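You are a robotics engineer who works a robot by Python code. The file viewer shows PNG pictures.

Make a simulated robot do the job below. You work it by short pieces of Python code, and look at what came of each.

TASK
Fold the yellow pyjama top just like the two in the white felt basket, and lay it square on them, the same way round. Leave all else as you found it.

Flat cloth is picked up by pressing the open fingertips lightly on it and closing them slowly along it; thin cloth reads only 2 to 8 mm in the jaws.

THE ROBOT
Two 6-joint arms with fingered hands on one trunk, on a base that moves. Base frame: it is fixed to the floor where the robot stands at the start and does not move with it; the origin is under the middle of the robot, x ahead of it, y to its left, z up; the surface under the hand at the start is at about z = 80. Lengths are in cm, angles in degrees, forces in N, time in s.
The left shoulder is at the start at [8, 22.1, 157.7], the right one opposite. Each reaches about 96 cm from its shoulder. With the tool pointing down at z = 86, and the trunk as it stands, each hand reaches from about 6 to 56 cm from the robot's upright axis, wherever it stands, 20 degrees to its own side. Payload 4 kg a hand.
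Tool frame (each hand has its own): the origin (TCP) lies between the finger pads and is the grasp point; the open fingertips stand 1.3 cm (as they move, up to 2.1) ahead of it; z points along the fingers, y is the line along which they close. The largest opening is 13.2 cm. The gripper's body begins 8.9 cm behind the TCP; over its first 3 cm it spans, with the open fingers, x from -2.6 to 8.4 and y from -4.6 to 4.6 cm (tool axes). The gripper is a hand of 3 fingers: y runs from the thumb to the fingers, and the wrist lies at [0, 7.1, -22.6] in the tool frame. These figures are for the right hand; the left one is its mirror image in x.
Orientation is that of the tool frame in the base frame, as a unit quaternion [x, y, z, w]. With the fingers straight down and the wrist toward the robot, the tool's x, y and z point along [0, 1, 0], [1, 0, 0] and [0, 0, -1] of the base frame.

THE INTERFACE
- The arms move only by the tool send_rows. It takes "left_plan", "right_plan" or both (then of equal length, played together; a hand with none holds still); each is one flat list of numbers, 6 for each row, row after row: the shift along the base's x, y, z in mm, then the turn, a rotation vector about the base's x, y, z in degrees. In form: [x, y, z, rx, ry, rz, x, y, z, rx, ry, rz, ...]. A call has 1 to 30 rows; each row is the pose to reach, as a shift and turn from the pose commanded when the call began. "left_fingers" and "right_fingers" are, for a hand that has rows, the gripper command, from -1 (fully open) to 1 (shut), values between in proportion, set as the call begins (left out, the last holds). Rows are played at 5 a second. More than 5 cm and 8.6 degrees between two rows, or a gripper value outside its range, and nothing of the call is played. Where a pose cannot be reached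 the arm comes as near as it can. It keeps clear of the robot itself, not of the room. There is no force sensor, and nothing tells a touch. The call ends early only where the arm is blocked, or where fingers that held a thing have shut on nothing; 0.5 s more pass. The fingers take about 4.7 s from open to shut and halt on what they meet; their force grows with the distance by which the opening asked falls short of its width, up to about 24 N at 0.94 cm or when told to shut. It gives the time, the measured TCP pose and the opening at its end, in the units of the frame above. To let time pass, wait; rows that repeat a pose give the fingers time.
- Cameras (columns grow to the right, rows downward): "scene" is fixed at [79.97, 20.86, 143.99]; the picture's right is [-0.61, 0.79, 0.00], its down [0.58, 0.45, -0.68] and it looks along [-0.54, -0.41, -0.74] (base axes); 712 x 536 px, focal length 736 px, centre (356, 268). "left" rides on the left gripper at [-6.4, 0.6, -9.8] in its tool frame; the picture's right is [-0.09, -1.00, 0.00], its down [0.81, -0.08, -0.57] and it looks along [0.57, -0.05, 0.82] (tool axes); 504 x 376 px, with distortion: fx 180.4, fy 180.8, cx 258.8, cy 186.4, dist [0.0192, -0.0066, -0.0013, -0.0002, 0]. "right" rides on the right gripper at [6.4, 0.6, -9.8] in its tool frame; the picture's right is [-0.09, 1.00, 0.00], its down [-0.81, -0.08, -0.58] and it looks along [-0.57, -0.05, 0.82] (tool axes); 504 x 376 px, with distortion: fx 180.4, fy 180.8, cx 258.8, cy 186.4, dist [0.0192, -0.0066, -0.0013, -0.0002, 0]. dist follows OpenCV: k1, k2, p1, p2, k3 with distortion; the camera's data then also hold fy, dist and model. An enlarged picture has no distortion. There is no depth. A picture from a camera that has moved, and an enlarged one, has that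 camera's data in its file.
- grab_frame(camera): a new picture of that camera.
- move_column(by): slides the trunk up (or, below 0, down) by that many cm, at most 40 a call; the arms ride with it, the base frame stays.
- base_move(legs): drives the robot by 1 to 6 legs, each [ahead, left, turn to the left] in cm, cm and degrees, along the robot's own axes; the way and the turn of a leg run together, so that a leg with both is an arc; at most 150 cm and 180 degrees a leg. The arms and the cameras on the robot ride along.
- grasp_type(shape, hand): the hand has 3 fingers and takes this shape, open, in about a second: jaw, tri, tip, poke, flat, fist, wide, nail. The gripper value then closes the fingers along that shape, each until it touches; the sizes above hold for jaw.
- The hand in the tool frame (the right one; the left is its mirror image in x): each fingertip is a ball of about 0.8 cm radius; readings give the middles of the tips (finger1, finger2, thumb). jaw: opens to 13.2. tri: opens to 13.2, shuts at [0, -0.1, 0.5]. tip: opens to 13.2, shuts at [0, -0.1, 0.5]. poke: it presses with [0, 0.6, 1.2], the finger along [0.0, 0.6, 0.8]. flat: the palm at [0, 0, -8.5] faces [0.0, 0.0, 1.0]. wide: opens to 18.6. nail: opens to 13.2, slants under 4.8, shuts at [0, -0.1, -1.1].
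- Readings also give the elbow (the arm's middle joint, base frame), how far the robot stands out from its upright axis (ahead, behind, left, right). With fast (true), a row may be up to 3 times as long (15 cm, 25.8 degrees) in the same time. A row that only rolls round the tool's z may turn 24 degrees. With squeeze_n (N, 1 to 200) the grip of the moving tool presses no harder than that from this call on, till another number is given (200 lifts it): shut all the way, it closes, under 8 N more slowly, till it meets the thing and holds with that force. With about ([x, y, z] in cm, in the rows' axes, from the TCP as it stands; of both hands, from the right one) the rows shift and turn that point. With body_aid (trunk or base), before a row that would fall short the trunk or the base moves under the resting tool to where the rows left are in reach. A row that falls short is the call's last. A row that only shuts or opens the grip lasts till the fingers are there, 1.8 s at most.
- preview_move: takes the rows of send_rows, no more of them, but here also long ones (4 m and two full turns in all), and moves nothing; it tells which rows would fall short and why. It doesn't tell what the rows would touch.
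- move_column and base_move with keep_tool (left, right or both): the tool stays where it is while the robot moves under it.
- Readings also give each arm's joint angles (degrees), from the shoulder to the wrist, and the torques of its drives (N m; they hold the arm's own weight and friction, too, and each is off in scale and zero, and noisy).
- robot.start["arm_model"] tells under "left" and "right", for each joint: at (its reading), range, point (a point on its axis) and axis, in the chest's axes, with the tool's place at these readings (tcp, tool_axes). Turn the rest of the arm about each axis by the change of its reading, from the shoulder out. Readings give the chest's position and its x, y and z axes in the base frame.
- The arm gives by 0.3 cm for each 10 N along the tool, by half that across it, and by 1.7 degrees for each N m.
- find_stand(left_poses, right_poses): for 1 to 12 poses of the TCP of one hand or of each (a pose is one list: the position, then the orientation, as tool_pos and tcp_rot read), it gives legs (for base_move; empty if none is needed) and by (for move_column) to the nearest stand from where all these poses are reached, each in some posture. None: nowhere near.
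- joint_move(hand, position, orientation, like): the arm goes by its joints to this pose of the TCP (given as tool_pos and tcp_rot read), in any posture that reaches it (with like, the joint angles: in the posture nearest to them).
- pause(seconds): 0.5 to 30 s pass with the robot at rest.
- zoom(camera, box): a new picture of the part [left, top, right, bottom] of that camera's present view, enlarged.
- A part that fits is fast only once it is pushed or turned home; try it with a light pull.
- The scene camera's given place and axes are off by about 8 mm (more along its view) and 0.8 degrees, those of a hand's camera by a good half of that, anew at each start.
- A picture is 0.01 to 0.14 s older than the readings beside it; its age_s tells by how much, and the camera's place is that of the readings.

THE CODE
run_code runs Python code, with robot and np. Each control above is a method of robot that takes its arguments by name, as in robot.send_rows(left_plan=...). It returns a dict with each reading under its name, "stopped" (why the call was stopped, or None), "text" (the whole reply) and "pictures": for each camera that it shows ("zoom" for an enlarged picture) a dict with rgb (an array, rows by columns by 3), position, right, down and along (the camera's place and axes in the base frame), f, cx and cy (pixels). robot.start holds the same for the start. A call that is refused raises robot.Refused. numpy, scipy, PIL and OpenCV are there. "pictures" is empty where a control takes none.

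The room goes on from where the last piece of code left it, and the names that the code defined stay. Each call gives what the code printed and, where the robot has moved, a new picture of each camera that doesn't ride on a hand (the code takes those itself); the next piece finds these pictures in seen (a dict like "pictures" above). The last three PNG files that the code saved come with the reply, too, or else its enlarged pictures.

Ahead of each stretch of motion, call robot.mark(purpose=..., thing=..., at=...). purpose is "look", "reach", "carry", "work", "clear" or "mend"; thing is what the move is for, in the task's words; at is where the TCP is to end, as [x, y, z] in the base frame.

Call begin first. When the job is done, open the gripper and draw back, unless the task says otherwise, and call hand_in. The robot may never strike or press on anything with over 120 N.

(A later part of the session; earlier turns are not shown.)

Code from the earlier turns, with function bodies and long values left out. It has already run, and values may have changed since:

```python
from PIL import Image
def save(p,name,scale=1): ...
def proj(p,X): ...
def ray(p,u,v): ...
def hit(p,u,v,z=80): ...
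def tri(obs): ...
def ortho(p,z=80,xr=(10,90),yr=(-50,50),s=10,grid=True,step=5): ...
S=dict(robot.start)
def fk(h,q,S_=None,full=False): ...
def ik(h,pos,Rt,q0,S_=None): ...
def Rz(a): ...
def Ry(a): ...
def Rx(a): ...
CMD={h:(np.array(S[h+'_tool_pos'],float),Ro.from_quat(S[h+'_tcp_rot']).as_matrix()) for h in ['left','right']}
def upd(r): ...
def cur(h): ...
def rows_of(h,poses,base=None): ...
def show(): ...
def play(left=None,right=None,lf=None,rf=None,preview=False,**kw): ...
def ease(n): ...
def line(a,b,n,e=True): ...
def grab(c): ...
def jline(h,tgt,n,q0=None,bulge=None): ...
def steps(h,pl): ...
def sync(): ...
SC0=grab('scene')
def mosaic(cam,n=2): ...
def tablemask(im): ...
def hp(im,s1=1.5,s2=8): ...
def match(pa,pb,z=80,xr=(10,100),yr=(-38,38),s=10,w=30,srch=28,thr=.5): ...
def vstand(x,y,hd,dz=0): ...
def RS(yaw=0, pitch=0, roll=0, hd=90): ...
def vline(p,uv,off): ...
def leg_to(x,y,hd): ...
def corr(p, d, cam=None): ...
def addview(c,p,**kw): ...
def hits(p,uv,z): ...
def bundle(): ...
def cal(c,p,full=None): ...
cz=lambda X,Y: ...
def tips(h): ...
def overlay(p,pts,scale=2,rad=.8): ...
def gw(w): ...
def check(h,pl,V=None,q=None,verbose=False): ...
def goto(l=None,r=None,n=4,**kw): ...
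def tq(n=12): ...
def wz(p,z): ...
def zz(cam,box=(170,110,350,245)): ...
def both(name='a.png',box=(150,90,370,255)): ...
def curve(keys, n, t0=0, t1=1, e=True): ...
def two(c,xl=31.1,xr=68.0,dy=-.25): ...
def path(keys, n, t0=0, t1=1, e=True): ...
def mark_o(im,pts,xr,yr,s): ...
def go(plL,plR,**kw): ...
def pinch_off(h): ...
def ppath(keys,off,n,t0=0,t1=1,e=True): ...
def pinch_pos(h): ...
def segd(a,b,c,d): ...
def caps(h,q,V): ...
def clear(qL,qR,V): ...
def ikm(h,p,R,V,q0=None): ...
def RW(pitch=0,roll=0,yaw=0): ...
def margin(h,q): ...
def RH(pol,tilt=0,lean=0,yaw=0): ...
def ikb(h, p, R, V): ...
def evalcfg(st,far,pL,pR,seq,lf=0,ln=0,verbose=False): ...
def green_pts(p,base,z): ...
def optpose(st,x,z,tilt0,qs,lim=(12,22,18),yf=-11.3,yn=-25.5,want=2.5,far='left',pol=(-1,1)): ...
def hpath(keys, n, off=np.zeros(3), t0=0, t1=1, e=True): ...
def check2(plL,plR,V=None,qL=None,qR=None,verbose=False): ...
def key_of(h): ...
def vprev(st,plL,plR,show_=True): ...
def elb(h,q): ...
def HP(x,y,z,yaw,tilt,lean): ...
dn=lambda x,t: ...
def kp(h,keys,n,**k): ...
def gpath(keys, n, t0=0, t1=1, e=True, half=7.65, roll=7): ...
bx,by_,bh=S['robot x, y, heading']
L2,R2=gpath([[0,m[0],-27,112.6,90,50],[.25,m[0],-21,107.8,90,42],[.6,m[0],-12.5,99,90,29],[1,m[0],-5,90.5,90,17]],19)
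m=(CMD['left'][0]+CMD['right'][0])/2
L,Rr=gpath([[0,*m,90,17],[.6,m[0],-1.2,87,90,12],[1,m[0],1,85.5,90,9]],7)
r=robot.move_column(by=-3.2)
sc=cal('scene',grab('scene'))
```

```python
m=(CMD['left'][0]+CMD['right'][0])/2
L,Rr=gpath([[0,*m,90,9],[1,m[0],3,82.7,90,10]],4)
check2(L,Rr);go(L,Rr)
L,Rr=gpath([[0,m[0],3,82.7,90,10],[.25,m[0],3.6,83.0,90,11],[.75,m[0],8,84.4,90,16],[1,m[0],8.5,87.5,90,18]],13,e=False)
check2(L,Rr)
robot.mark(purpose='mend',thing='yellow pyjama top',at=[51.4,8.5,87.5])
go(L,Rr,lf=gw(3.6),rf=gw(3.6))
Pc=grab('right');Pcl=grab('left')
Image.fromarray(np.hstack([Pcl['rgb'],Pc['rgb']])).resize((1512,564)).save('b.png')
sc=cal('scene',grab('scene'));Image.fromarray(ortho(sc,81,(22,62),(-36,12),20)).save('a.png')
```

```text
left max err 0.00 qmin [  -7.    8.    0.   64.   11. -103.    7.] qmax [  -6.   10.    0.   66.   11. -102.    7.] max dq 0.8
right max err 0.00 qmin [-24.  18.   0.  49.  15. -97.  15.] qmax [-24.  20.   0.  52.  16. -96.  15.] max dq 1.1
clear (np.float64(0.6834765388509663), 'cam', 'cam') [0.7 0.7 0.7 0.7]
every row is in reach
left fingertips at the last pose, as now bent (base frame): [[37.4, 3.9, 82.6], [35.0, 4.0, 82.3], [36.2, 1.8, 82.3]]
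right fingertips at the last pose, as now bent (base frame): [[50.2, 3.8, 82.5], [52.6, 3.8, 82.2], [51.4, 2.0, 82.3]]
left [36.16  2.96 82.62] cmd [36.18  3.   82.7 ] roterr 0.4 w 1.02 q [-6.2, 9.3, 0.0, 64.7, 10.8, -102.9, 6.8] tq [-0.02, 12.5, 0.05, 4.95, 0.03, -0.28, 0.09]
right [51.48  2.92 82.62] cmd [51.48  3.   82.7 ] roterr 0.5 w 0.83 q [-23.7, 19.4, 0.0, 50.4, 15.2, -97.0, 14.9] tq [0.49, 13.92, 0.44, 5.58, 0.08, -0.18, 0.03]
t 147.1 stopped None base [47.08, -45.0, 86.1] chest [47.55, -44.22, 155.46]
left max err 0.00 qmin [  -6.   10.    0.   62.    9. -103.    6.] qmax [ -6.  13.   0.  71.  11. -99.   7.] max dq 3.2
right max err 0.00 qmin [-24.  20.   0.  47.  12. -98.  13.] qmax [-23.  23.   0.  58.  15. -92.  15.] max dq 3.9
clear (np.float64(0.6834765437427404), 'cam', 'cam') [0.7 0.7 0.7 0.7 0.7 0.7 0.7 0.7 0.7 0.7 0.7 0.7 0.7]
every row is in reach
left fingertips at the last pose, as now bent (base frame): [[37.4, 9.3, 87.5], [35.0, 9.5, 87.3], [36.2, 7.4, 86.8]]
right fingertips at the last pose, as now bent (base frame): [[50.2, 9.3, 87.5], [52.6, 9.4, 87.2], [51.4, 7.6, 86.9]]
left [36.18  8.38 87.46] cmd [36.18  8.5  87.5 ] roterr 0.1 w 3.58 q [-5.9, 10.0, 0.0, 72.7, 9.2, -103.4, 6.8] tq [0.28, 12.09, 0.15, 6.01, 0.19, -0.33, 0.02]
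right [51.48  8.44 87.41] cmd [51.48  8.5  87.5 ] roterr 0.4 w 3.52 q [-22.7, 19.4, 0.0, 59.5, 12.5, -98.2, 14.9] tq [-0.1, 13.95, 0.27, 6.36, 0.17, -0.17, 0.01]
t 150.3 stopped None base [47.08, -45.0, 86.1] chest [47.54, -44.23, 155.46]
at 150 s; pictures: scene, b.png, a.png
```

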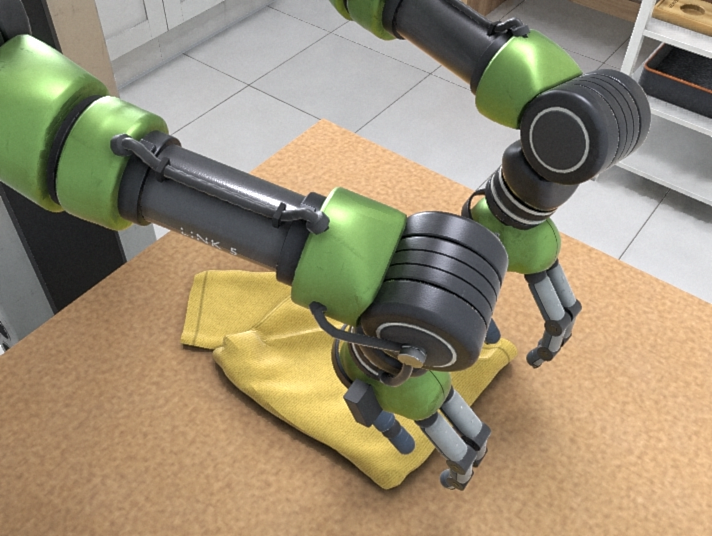

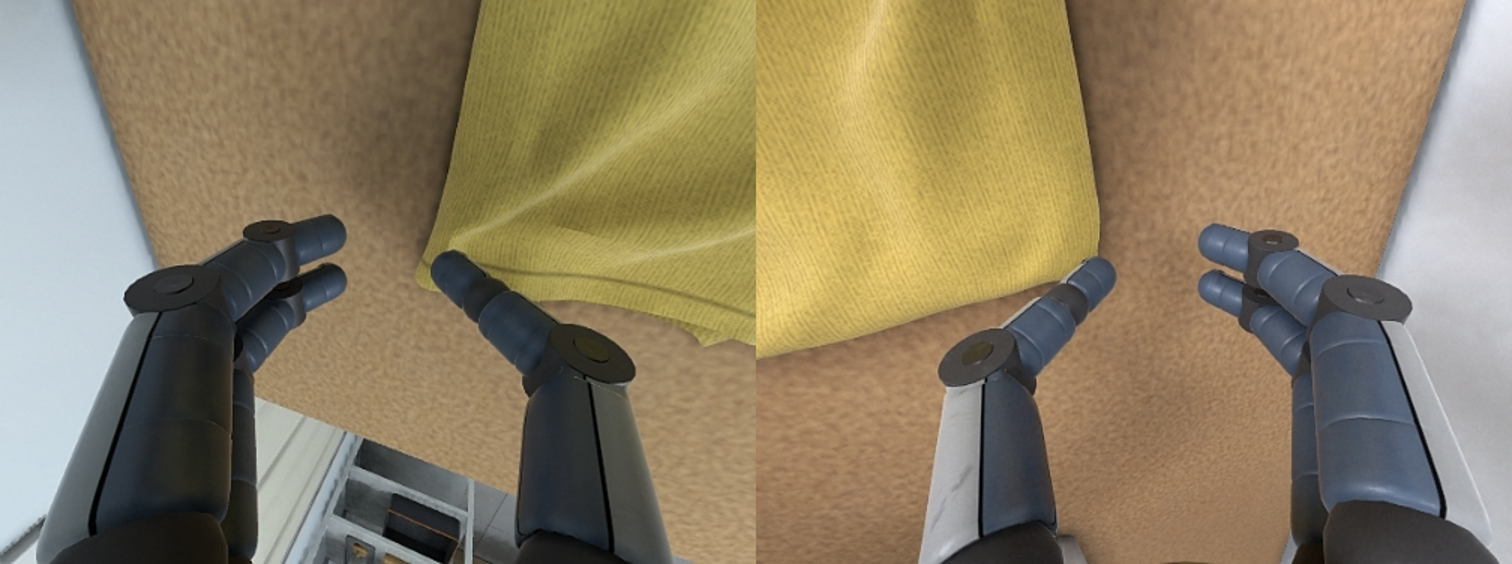

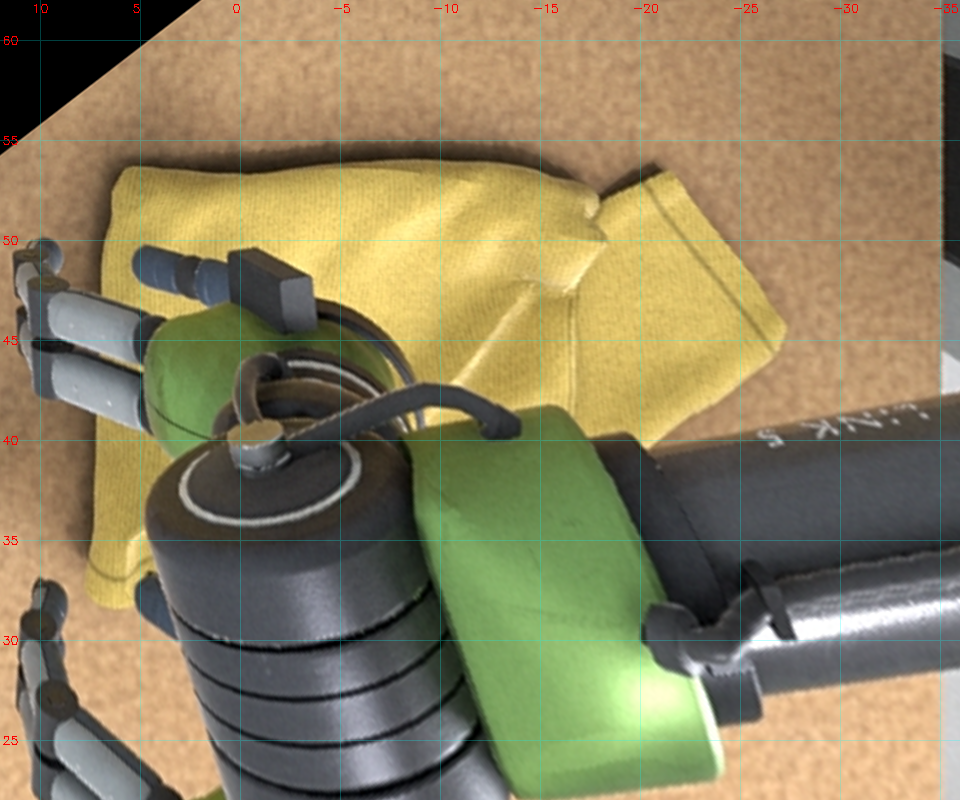

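```python
show()
Pcl=grab('left')
Image.fromarray(ortho(cal('left',Pcl),81.8,(24,46),(-24,12),28)).save('a.png')
save(zz('left',(260,110,504,290)),'b.png',2)
save(zz('scene',(170,250,410,430)),'c.png',1.6)
```

```text
left [36.18  8.38 87.46] cmd [36.18  8.5  87.5 ] roterr 0.1 w 3.58 q [-5.9, 10.0, 0.0, 72.7, 9.2, -103.4, 6.8] tq [0.28, 12.09, 0.15, 6.01, 0.19, -0.33, 0.02]
right [51.48  8.44 87.41] cmd [51.48  8.5  87.5 ] roterr 0.4 w 3.52 q [-22.7, 19.4, 0.0, 59.5, 12.5, -98.2, 14.9] tq [-0.1, 13.95, 0.27, 6.36, 0.17, -0.17, 0.01]
t 150.3 stopped None base [47.08, -45.0, 86.1] chest [47.54, -44.23, 155.46]
at 150 s; pictures: a.png, b.png, c.png
```

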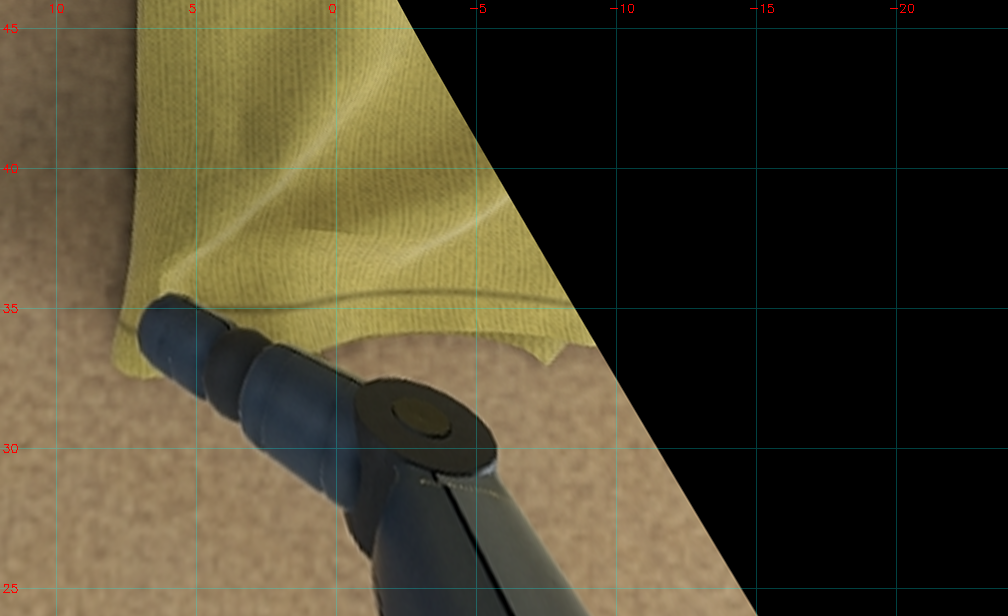

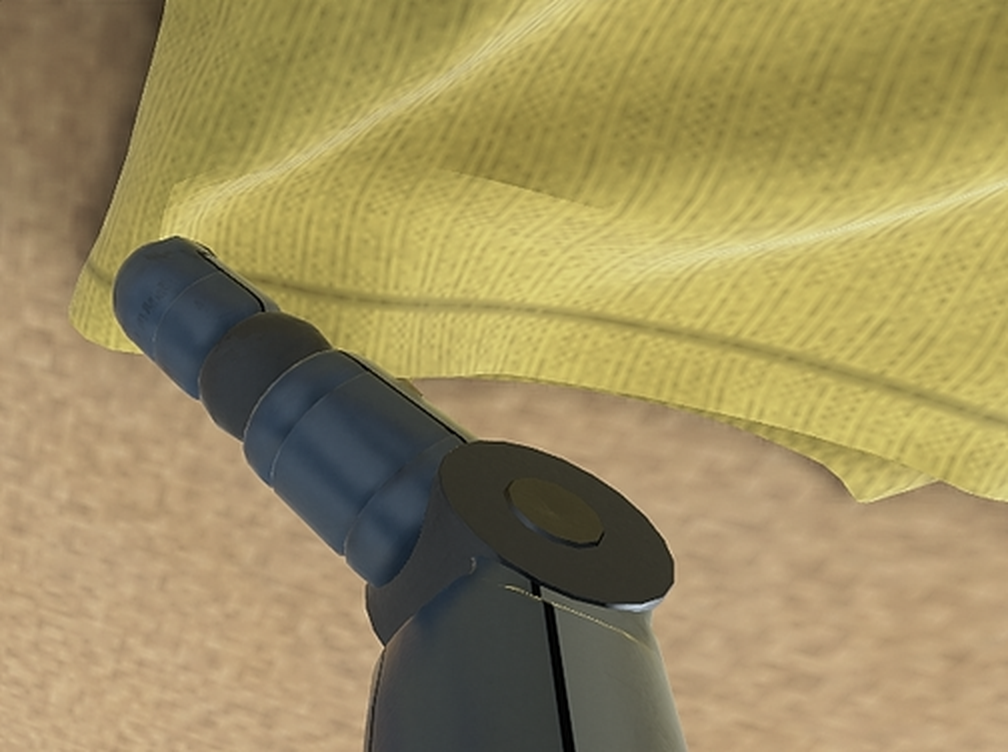

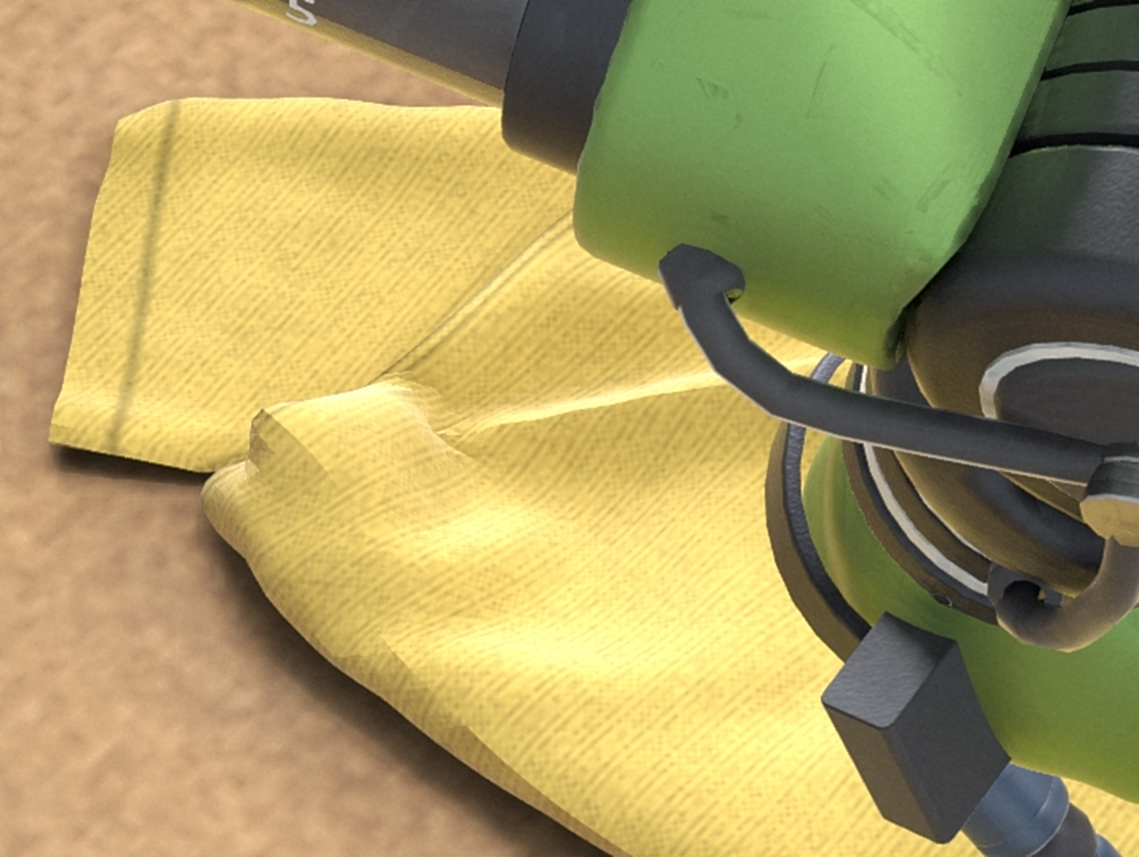

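```python
kL=key_of('left');kR=key_of('right');print(np.array(kL),np.array(kR))
rL=kp('left',[[.5,31,8,89,135,20,14],[1,27.5,5,86.5,180,30,4]],20)
rR=kp('right',[[.5,42,-6,90.5,48,0,17],[1,31,-14,86.5,0,8,3]],20)
print(steps('left',rL),steps('right',rR))
QL,QR=check2(rL,rR)
# the unfolding itself, for reach only
BL=[[0,33.5,5,82.6,180,35,2],[.1,34,5,86.5,180,30,6],[.3,41,5,94,180,20,14],[.5,53,5,97.5,180,5,20],[.72,64,5,94,180,-10,22],[.9,71,5,87,180,-20,22],[1,72.5,5,83.3,180,-22,22]]
BR=[[0,35,-14,81.3,0,0,0],[.1,35.5,-14,85.5,0,0,6],[.3,41.5,-14,93.5,0,-2,14],[.5,53,-14,97.5,0,-6,20],[.72,64,-14,94,0,-12,20],[.9,70.5,-14,87,0,-18,15],[1,72,-14,83.3,0,-20,12]]
uL,uR=hpath(BL,16),hpath(BR,16)
check2(uL,uR,None,QL[-1],QR[-1],True)
cs=(*S['robot x, y, heading'],S['chest position'][2]-157.65)
vprev(cs,[rL[i] for i in(4,9,14,19)]+uL,[rR[i] for i in(4,9,14,19)]+uR)
```

```text
[36.18  8.5  87.5  87.73  7.36 17.86] [51.48  8.5  87.5  92.27 -7.36 17.86]
(np.float64(0.6124716830407491), np.float64(6.311157897367464)) (np.float64(2.000065726952797), np.float64(5.678794976348224))
left max err 0.00 qmin [  -5.   10.    0.   53.   11. -105.    8.] qmax [ 26.  13.   0.  73.  64. -98.  57.] max dq 3.9
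right max err 0.00 qmin [ -61.   -0.    0.   62.   14. -100.   18.] qmax [-23.  18.   0.  89.  29. -54. 138.] max dq 7.3
clear (np.float64(0.7780176494009261), 'cam', 'cam') [0.8 1.2 2.  3.1 4.5 5.4 5.9 6.4 6.9 7.4 7.8 8.1 8.3 8.4 8.4 7.7 6.8 6.1 5.4 4.8]
left max err 3.28 qmin [-52.  -5.   0.  12.  -3. -92.  53.] qmax [ 19.  44.   0.  99.  69. -24. 136.] max dq 25.9
right max err 0.00 qmin [ -56.  -33.    0.   74.   23. -102.   43.] qmax [ 36.   1.   0. 121.  56. -46. 128.] max dq 15.9
clear (np.float64(2.5684311637804282), 'hand', 'cam') [7.9 7.8 7.6 7.2 6.7 6.4 6.1 5.6 5.1 4.8 4.5 4.1 3.6 3.1 2.7 2.6]
[33.58  5.   84.05] [ 19.  15.   0.  44.  69. -92.  53.] [-54.   1.   0.  74.  33. -46. 122.] 7.9 ('hand', 'cam')
[33.87  5.   85.88] [ 18.   9.   0.  57.  69. -91.  59.] [-55.  -2.   0.  80.  29. -47. 125.] 7.8 ('hand', 'cam')
[34.65  5.   88.1 ] [ 16.   4.   0.  68.  68. -89.  64.] [-56.  -5.   0.  87.  25. -48. 128.] 7.6 ('hand', 'cam')
[36.72  5.   90.74] [ 12.  -0.   0.  79.  66. -85.  70.] [-55.  -9.   0.  95.  23. -50. 128.] 7.2 ('hand', 'cam')
[39.75  5.   93.24] [  5.  -4.   0.  89.  63. -79.  76.] [-53. -14.   0. 104.  23. -52. 127.] 6.7 ('hand', 'cam')
[43.36  5.   95.11] [ -3.  -5.   0.  95.  57. -72.  84.] [-49. -19.   0. 111.  24. -53. 122.] 6.4 ('hand', 'cam')
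[48.19  5.   96.76] [-15.  -5.   0.  99.  46. -65.  94.] [-42. -26.   0. 118.  30. -54. 112.] 6.1 ('hand', 'cam')
[53.   5.  97.5] [-25.  -2.   0.  98.  34. -61. 105.] [-29. -31.   0. 121.  39. -57.  97.] 5.6 ('hand', 'cam')
[57.16  5.   96.9 ] [-33.   3.   0.  93.  24. -58. 114.] [-14. -33.   0. 121.  48. -66.  82.] 5.1 ('hand', 'cam')
[60.99  5.   95.49] [-39.   9.   0.  84.  15. -56. 120.] [  2. -33.   0. 118.  54. -76.  69.] 4.8 ('hand', 'cam')
[64.34  5.   93.81] [-44.  15.   0.  74.   9. -54. 125.] [ 15. -31.   0. 113.  56. -86.  60.] 4.5 ('hand', 'cam')
[67.45  5.   91.39] [-48.  22.   0.  59.   4. -50. 130.] [ 25. -27.   0. 106.  56. -94.  53.] 4.1 ('hand', 'cam')
[69.92  5.   88.64] [-50.  32.   0.  38.  -1. -42. 133.] [ 31. -22.   0.  98.  54. -99.  49.] 3.6 ('hand', 'cam')
[71.32  5.   86.4 ] [-51.  44.   0.  12.  -3. -28. 136.] [  34.  -18.    0.   91.   53. -101.   46.] 3.1 ('hand', 'cam')
[72.12  5.   84.65] [-52.  43.   0.  12.  -2. -25. 135.] [  35.  -15.    0.   85.   52. -102.   44.] 2.7 ('hand', 'cam')
[72.5  5.  83.3] [-52.  42.   0.  12.  -1. -24. 133.] [  36.  -13.    0.   81.   51. -102.   43.] 2.6 ('hand', 'cam')
(47.08, -45.0, 86.1, -2.1899999999999977) left hand would fall short: row 18, 19, 20 (row 18: the arm is stretched; short by 0.7 cm and 1.0 degrees | right hand would fall short: row 16, 17, 18, 19, 20 (row 16: the arm would meet the robot's body; short by 3.7 cm and 3.0 degrees
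at 150 s; pictures: scene
```

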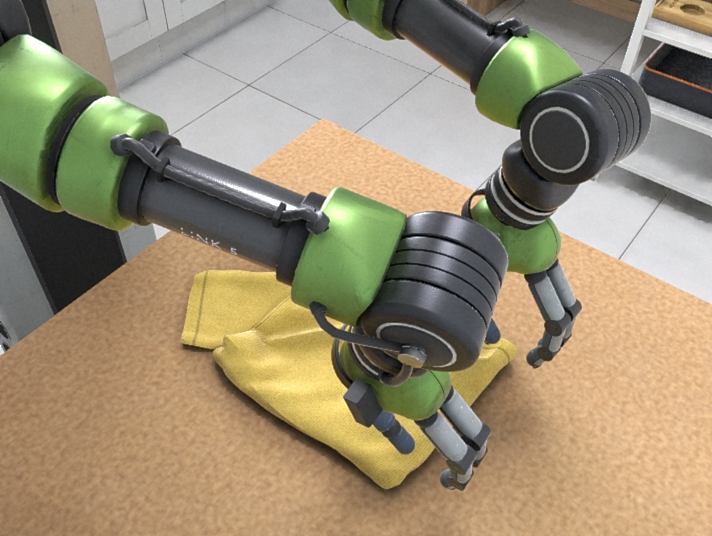

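```python
BL=[[0,33.5,5,82.6,180,35,2],[.1,34,5,86.5,180,30,6],[.3,41,5,94,180,20,14],[.5,53,5,97.5,180,5,18],[.72,64,5,94,180,-6,18],[.9,71,5,87,180,-12,16],[1,72.5,5,83.3,180,-14,15]]
BR=[[0,35,-14,81.3,0,0,0],[.1,35.5,-14,85.5,0,0,6],[.3,41.5,-14,93.5,0,-2,12],[.5,53,-14,97.5,0,-6,16],[.72,64,-14,94,0,-12,12],[.9,70.5,-14,87,0,-18,4],[1,72,-14,83.3,0,-20,2]]
uL,uR=hpath(BL,14),hpath(BR,14)
uL=[HP(*BL[0][1:])]+uL;uR=[HP(*BR[0][1:])]+uR
for st in [(53,-45,86,-2.2),(54,-44,84,-2.2),(55,-45,82,-2.2),(53,-45,86,-5),(55,-45,86,-4)]:
    vprev(st,[rL[i] for i in(9,19)]+uL,[rR[i] for i in(9,19)]+uR)
    check2(uL,uR,vstand(*st),QL[-1],QR[-1])
```

```text
(53, -45, 86, -2.2) left hand would fall short: row 3 (row 3: the arm is stretched; short by 0.5 cm and 0.0 degrees
left max err 0.28 qmin [-45.  -6.   0.  12.  14. -96.  37.] qmax [ 27.  37.   0. 101.  65. -30. 123.] max dq 27.1
right max err 0.00 qmin [-60. -28.   0.  59.  20. -97.  58.] qmax [ 21.  11.   0. 119.  55. -41. 134.] max dq 15.2
clear (np.float64(3.099304936984421), 'hand', 'cam') [7.8 7.9 6.7 5.7 6.2 6.1 5.7 5.3 5.  4.5 4.  3.5 3.2 3.1 3.1]
(54, -44, 84, -2.2) every row is in reach
left max err 0.00 qmin [-43.  -9.   0.  20.  13. -99.  40.] qmax [ 32.  28.   0. 104.  64. -38. 125.] max dq 22.8
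right max err 0.00 qmin [-64. -29.   0.  57.  19. -96.  59.] qmax [ 16.  12.   0. 118.  56. -40. 136.] max dq 15.0
clear (np.float64(3.0993052081289414), 'hand', 'cam') [8.  7.9 5.6 4.5 5.2 5.5 5.7 5.3 5.  4.5 4.  3.5 3.2 3.1 3.1]
(55, -45, 82, -2.2) left hand would fall short: row 3 (row 3: the arm is stretched; short by 0.3 cm and 0.0 degrees
left max err 0.21 qmin [ -40.   -9.    0.   12.   13. -100.   36.] qmax [ 35.  30.   0. 104.  64. -40. 123.] max dq 27.9
right max err 0.00 qmin [-64. -25.   0.  51.  20. -93.  61.] qmax [ 10.  16.   0. 116.  57. -39. 134.] max dq 13.5
clear (np.float64(3.099305584239636), 'hand', 'cam') [7.9 7.7 5.2 3.8 4.4 5.  5.7 5.3 5.  4.5 4.  3.5 3.2 3.1 3.1]
(53, -45, 86, -5) every row is in reach
left max err 0.00 qmin [ -45.   -6.    0.   38.   12. -100.   51.] qmax [ 27.  29.   0. 105.  66. -42. 125.] max dq 13.6
right max err 0.00 qmin [ -60.  -29.    0.   67.   19. -100.   62.] qmax [ 21.   9.   0. 124.  55. -46. 136.] max dq 15.2
clear (np.float64(3.0993049369842276), 'hand', 'cam') [8.  7.2 5.7 5.2 5.3 5.4 5.7 5.3 5.  4.5 4.  3.5 3.2 3.1 3.1]
(55, -45, 86, -4) every row is in reach
left max err 0.00 qmin [ -43.   -7.    0.   26.   13. -100.   44.] qmax [ 29.  27.   0. 105.  65. -42. 123.] max dq 19.0
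right max err 0.00 qmin [-62. -28.   0.  60.  18. -96.  63.] qmax [ 16.  12.   0. 121.  56. -43. 137.] max dq 14.5
clear (np.float64(3.099304936984231), 'hand', 'cam') [8.  7.1 5.1 4.2 4.8 4.9 5.7 5.3 5.  4.5 4.  3.5 3.2 3.1 3.1]
at 150 s; pictures: scene
```

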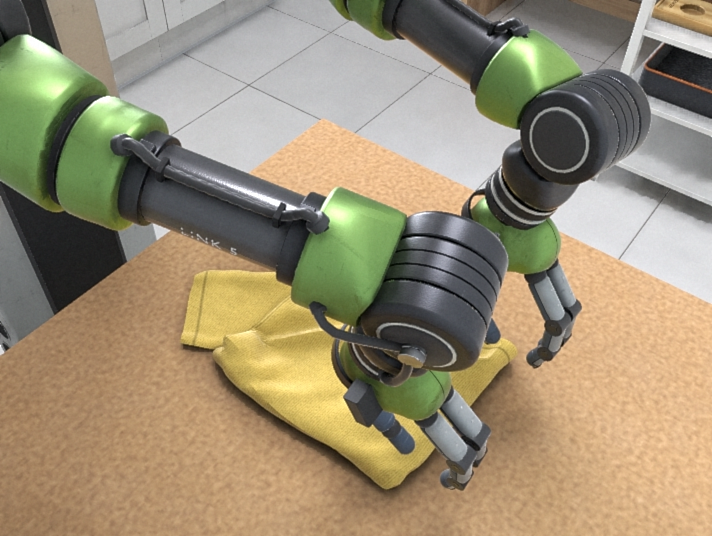

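```python
robot.mark(purpose='mend',thing='yellow pyjama top',at=[31,-14,86])
r=robot.base_move(legs=[leg_to(54,-43.5,85)]);upd(r);sync();show()
rL=kp('left',[[.5,34,8.5,89,135,20,14],[1,27.5,5,86.5,180,30,4]],20)
rR=kp('right',[[.5,45,-6,90.5,48,0,17],[1,30.5,-14,86.5,0,10,3]],20)
print(steps('left',rL),steps('right',rR));check2(rL,rR)
go(rL,rR,lf=gw(3.6),rf=gw(3.6))
Pd=grab('right');Pdl=grab('left')
Image.fromarray(np.hstack([Pdl['rgb'],Pd['rgb']])).resize((1512,564)).save('b.png')
SC4=cal('scene',grab('scene'));Image.fromarray(ortho(SC4,81.3,(22,62),(-32,14),20)).save('a.png')
save(zz('scene',(300,220,560,415)),'c.png',1.7)
```

```text
left [43.91 10.13 87.45] cmd [43.91 10.13 87.45] roterr 0.0 w 3.58 q [-5.8, 10.0, 0.0, 72.7, 9.2, -103.4, 6.8] tq [0.21, 13.35, 0.07, 5.52, 0.2, -0.18, -0.01]
right [59.26  9.83 87.46] cmd [59.26  9.83 87.46] roterr 0.0 w 3.52 q [-22.7, 19.2, 0.0, 59.7, 12.4, -98.3, 14.9] tq [0.33, 14.84, -0.11, 6.1, 0.2, -0.04, -0.05]
t 152.2 stopped None base [54.15, -43.01, 85.2] chest [54.13, -42.73, 155.46]
(np.float64(1.1520117461490904), np.float64(6.378806614792338)) (np.float64(2.451668285244662), np.float64(5.639355558700464))
left max err 0.00 qmin [  -4.    9.    0.   49.   11. -108.    8.] qmax [  37.   16.    0.   74.   59. -103.   52.] max dq 3.6
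right max err 0.00 qmin [ -68.    3.    0.   57.   14. -100.   18.] qmax [-24.  20.   0.  85.  29. -49. 145.] max dq 7.8
clear (np.float64(0.7476132374385127), 'fore', 'wr') [0.9 1.4 2.3 3.6 5.  5.9 6.4 6.9 7.4 7.8 8.  8.2 7.1 5.6 4.3 3.2 2.4 1.7 1.2 0.7]
every row is in reach
left fingertips at the last pose, as now bent (base frame): [[25.6, 6.2, 84.9], [25.7, 3.8, 84.7], [30.2, 5.0, 87.6]]
right fingertips at the last pose, as now bent (base frame): [[33.2, -12.7, 86.5], [33.2, -15.1, 86.4], [28.0, -13.9, 85.5]]
left [27.57  4.99 86.54] cmd [27.5  5.  86.5] roterr 0.2 w 3.58 q [37.0, 15.0, 0.0, 50.6, 58.8, -105.8, 52.4] tq [-0.08, 12.72, 0.04, 4.85, 0.73, -0.51, 0.07]
right [ 30.56 -13.98  86.51] cmd [ 30.5 -14.   86.5] roterr 0.1 w 3.52 q [-68.5, 19.2, 0.0, 58.0, 14.2, -49.6, 145.5] tq [0.23, 14.48, 0.16, 6.45, 0.25, 0.33, -0.03]
t 157.6 stopped None base [54.16, -43.01, 85.2] chest [54.18, -42.76, 155.46]
at 158 s; pictures: scene, b.png, a.png, c.png
```

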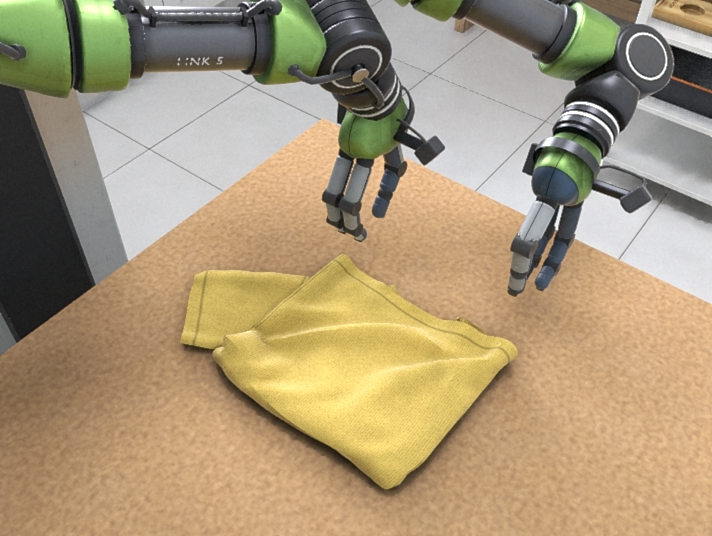

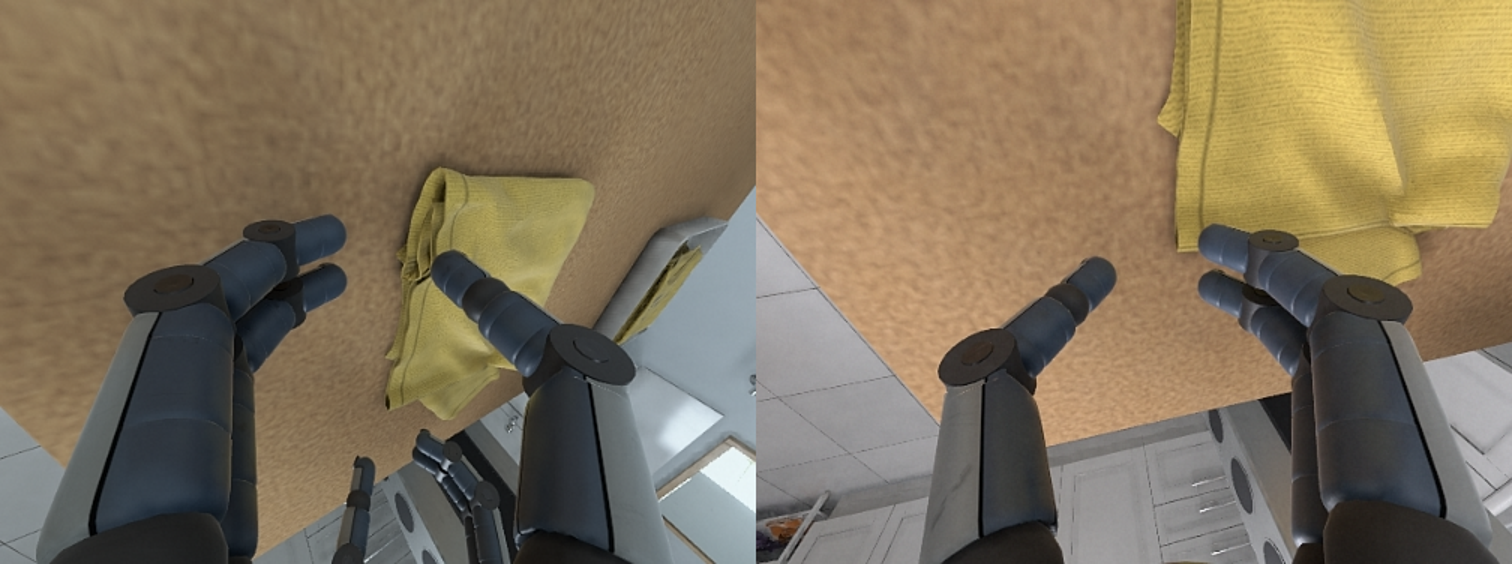

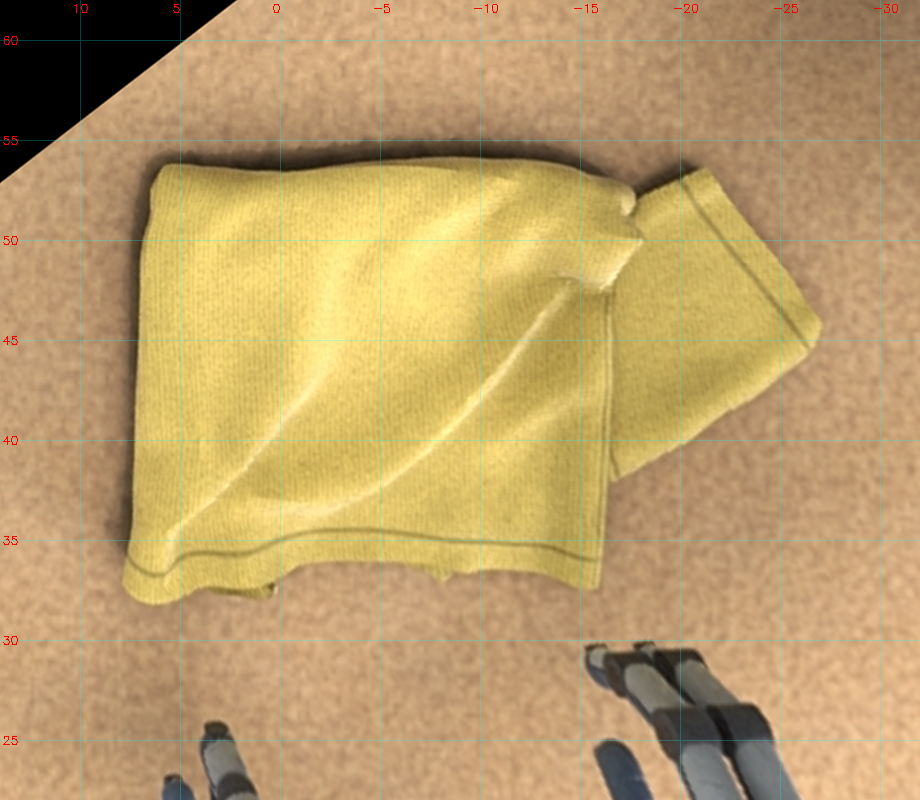

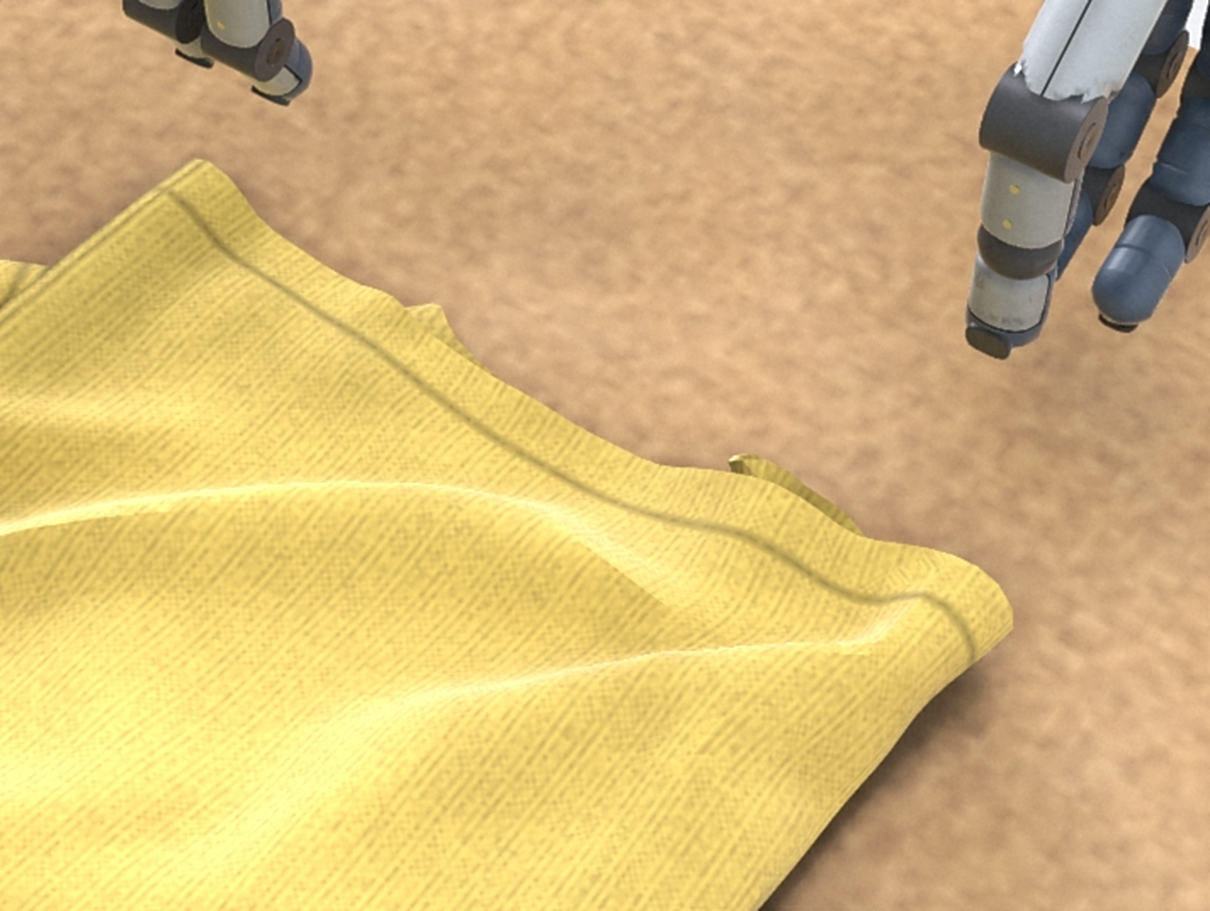

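```python
zl=robot.zoom(camera='left',box=[245,100,345,200])['pictures']['zoom'];save(zl,'a.png',2.4)
zs=zz('scene',(440,300,540,375));save(zs,'b.png',1.5)
ZL=cal('left',zl,Pdl);ZS=cal('scene',zs,SC0)
print(tri([(cal('left',Pdl),388/1.5,409/1.5),(SC4,342,254)]),tri([(cal('right',Pd),(1177-756)/1.5,252/1.5),(SC4,342,254)]))
```

```text
(array([ 32.92, -15.6 ,  81.58]), [0.01, 0.01]) (array([ 32.89, -15.7 ,  81.55]), [0.08, 0.08])
at 158 s; pictures: a.png, b.png
```

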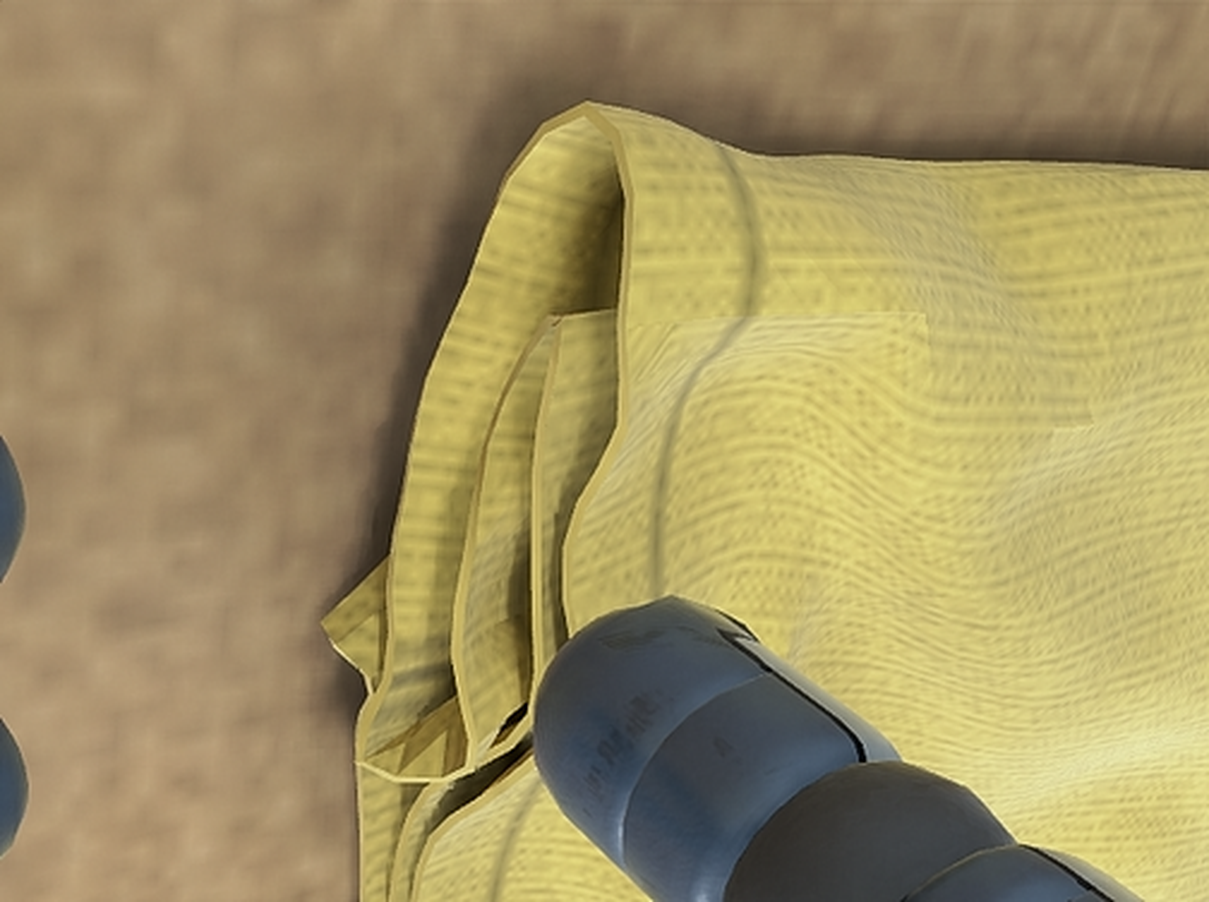

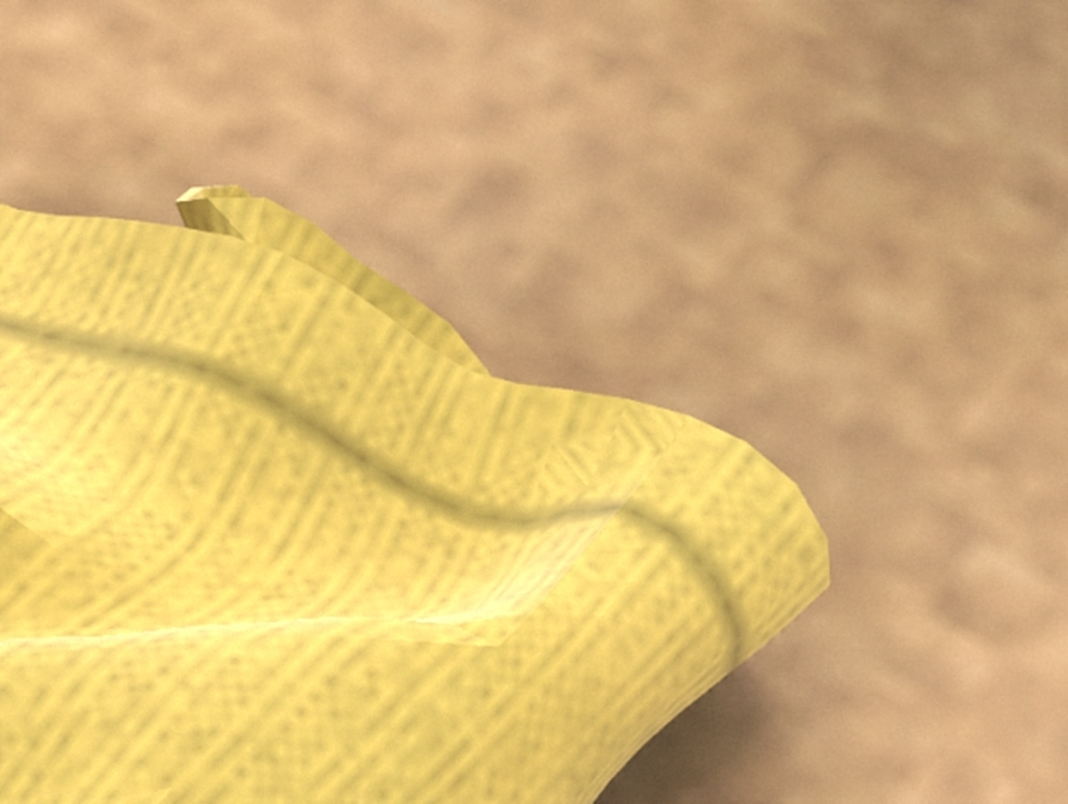

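```python
print('corner',tri([(ZL,590/2.4,103/2.4),(ZS,829/1.5,580/1.5)]))
print('stitch',tri([(ZL,720/2.4,145/2.4),(ZS,737/1.5,668/1.5)]))
print('flap end',tri([(ZL,358/2.4,762/2.4),(ZS,200/1.5,187/1.5)]))
print('collar tip',hit(ZL,322/2.4,625/2.4,80.8),hit(ZL,322/2.4,625/2.4,81.3))
for z in (81,81.5,82,82.5): print(z,hit(ZL,430/2.4,375/2.4,z),hit(ZL,395/2.4,550/2.4,z),hit(ZL,505/2.4,180/2.4,z))
for z in (82.5,83,83.5): print('top',z,hit(ZL,622/2.4,420/2.4,z),hit(ZS,560/1.5,388/1.5,z))
```

```text
corner (array([33.46,  8.06, 82.15]), [0.06, 0.06])
stitch (array([35.07,  7.81, 82.35]), [0.16, 0.16])
flap end (array([32.45,  0.38, 81.35]), [0.01, 0.01])
collar tip [32.06  2.04 80.8 ] [31.71  2.33 81.3 ]
81 [32.93  5.01 81.  ] [32.8   2.97 81.  ] [33.53  7.03 81.  ]
81.5 [32.55  5.2  81.5 ] [32.42  3.23 81.5 ] [33.13  7.15 81.5 ]
82 [32.17  5.4  82.  ] [32.05  3.5  82.  ] [32.72  7.27 82.  ]
82.5 [31.79  5.59 82.5 ] [31.67  3.77 82.5 ] [32.32  7.4  82.5 ]
top 82.5 [34.42  4.89 82.5 ] [33.3   4.94 82.5 ]
top 83 [33.93  5.11 83.  ] [33.68  5.08 83.  ]
top 83.5 [33.44  5.33 83.5 ] [34.07  5.21 83.5 ]
at 158 s; pictures: none, as the robot has not moved
```

```python
o4=np.array([0,0,.4])
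def kpo(h,keys,n,off,**k):
    k0=key_of(h);p,R=CMD[h];k0[:3]=p+R@off
    if abs(k0[3]-keys[0][4])>180:k0[3]+=360*np.sign(keys[0][4]-k0[3])
    return hpath([[0,*k0]]+keys,n,off,**k)
aL=kpo('left',[[.55,31.5,5.6,83.2,180,35,2],[.75,33,5.6,82.85,180,35,1],[1,35,5.6,82.8,180,35,1]],11,o4)
aR=kpo('right',[[.55,32.3,-14.3,82.8,0,17,1],[.75,33.2,-14.3,82.2,0,20,0],[1,34.6,-14.3,82.15,0,21,0]],11,o4)
check2(aL,aR)
go(aL,aR)
print(np.array(tips('left')+tips('right')))
both('b.png');save(zz('scene',(300,220,560,415)),'c.png',1.7)
```

```text
left max err 0.00 qmin [  29.   17.    0.   17.   59. -105.   39.] qmax [ 37.  29.   0.  46.  64. -97.  51.] max dq 6.1
right max err 0.00 qmin [-68.  20.   0.  37.  11. -50. 145.] qmax [-68.  28.   0.  56.  14. -47. 146.] max dq 4.0
clear (np.float64(1.033722366838706), 'fore', 'wr') [1.  1.5 2.  2.8 3.5 4.  4.  3.3 2.5 2.1 1.9]
every row is in reach
left fingertips at the last pose, as now bent (base frame): [[33.1, 6.8, 81.3], [33.1, 4.4, 81.2], [37.3, 5.6, 84.4]]
right fingertips at the last pose, as now bent (base frame): [[37.2, -13.1, 83.0], [37.2, -15.5, 83.0], [32.2, -14.3, 81.1]]
left [34.86  5.59 83.18] cmd [34.77  5.59 83.13] roterr 0.1 w 3.58 q [28.8, 21.3, 0.0, 30.4, 63.8, -97.7, 46.0] tq [0.02, 14.48, 0.06, 3.54, 0.6, -0.6, 0.01]
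right [ 34.5  -14.24  82.46] cmd [ 34.46 -14.3   82.52] roterr 0.0 w 3.52 q [-67.8, 25.3, 0.0, 41.4, 11.1, -50.0, 146.9] tq [0.4, 15.68, -0.01, 6.24, 0.14, 0.15, 0.01]
t 160.6 stopped None base [54.16, -43.01, 85.2] chest [54.16, -42.73, 155.46]
[[ 32.92   6.77  81.27]
 [ 33.09   4.38  81.13]
 [ 37.32   5.58  84.46]
 [ 37.11 -13.06  82.95]
 [ 37.15 -15.5   82.91]
 [ 32.11 -14.23  81.06]]
at 161 s; pictures: scene, b.png, c.png
```

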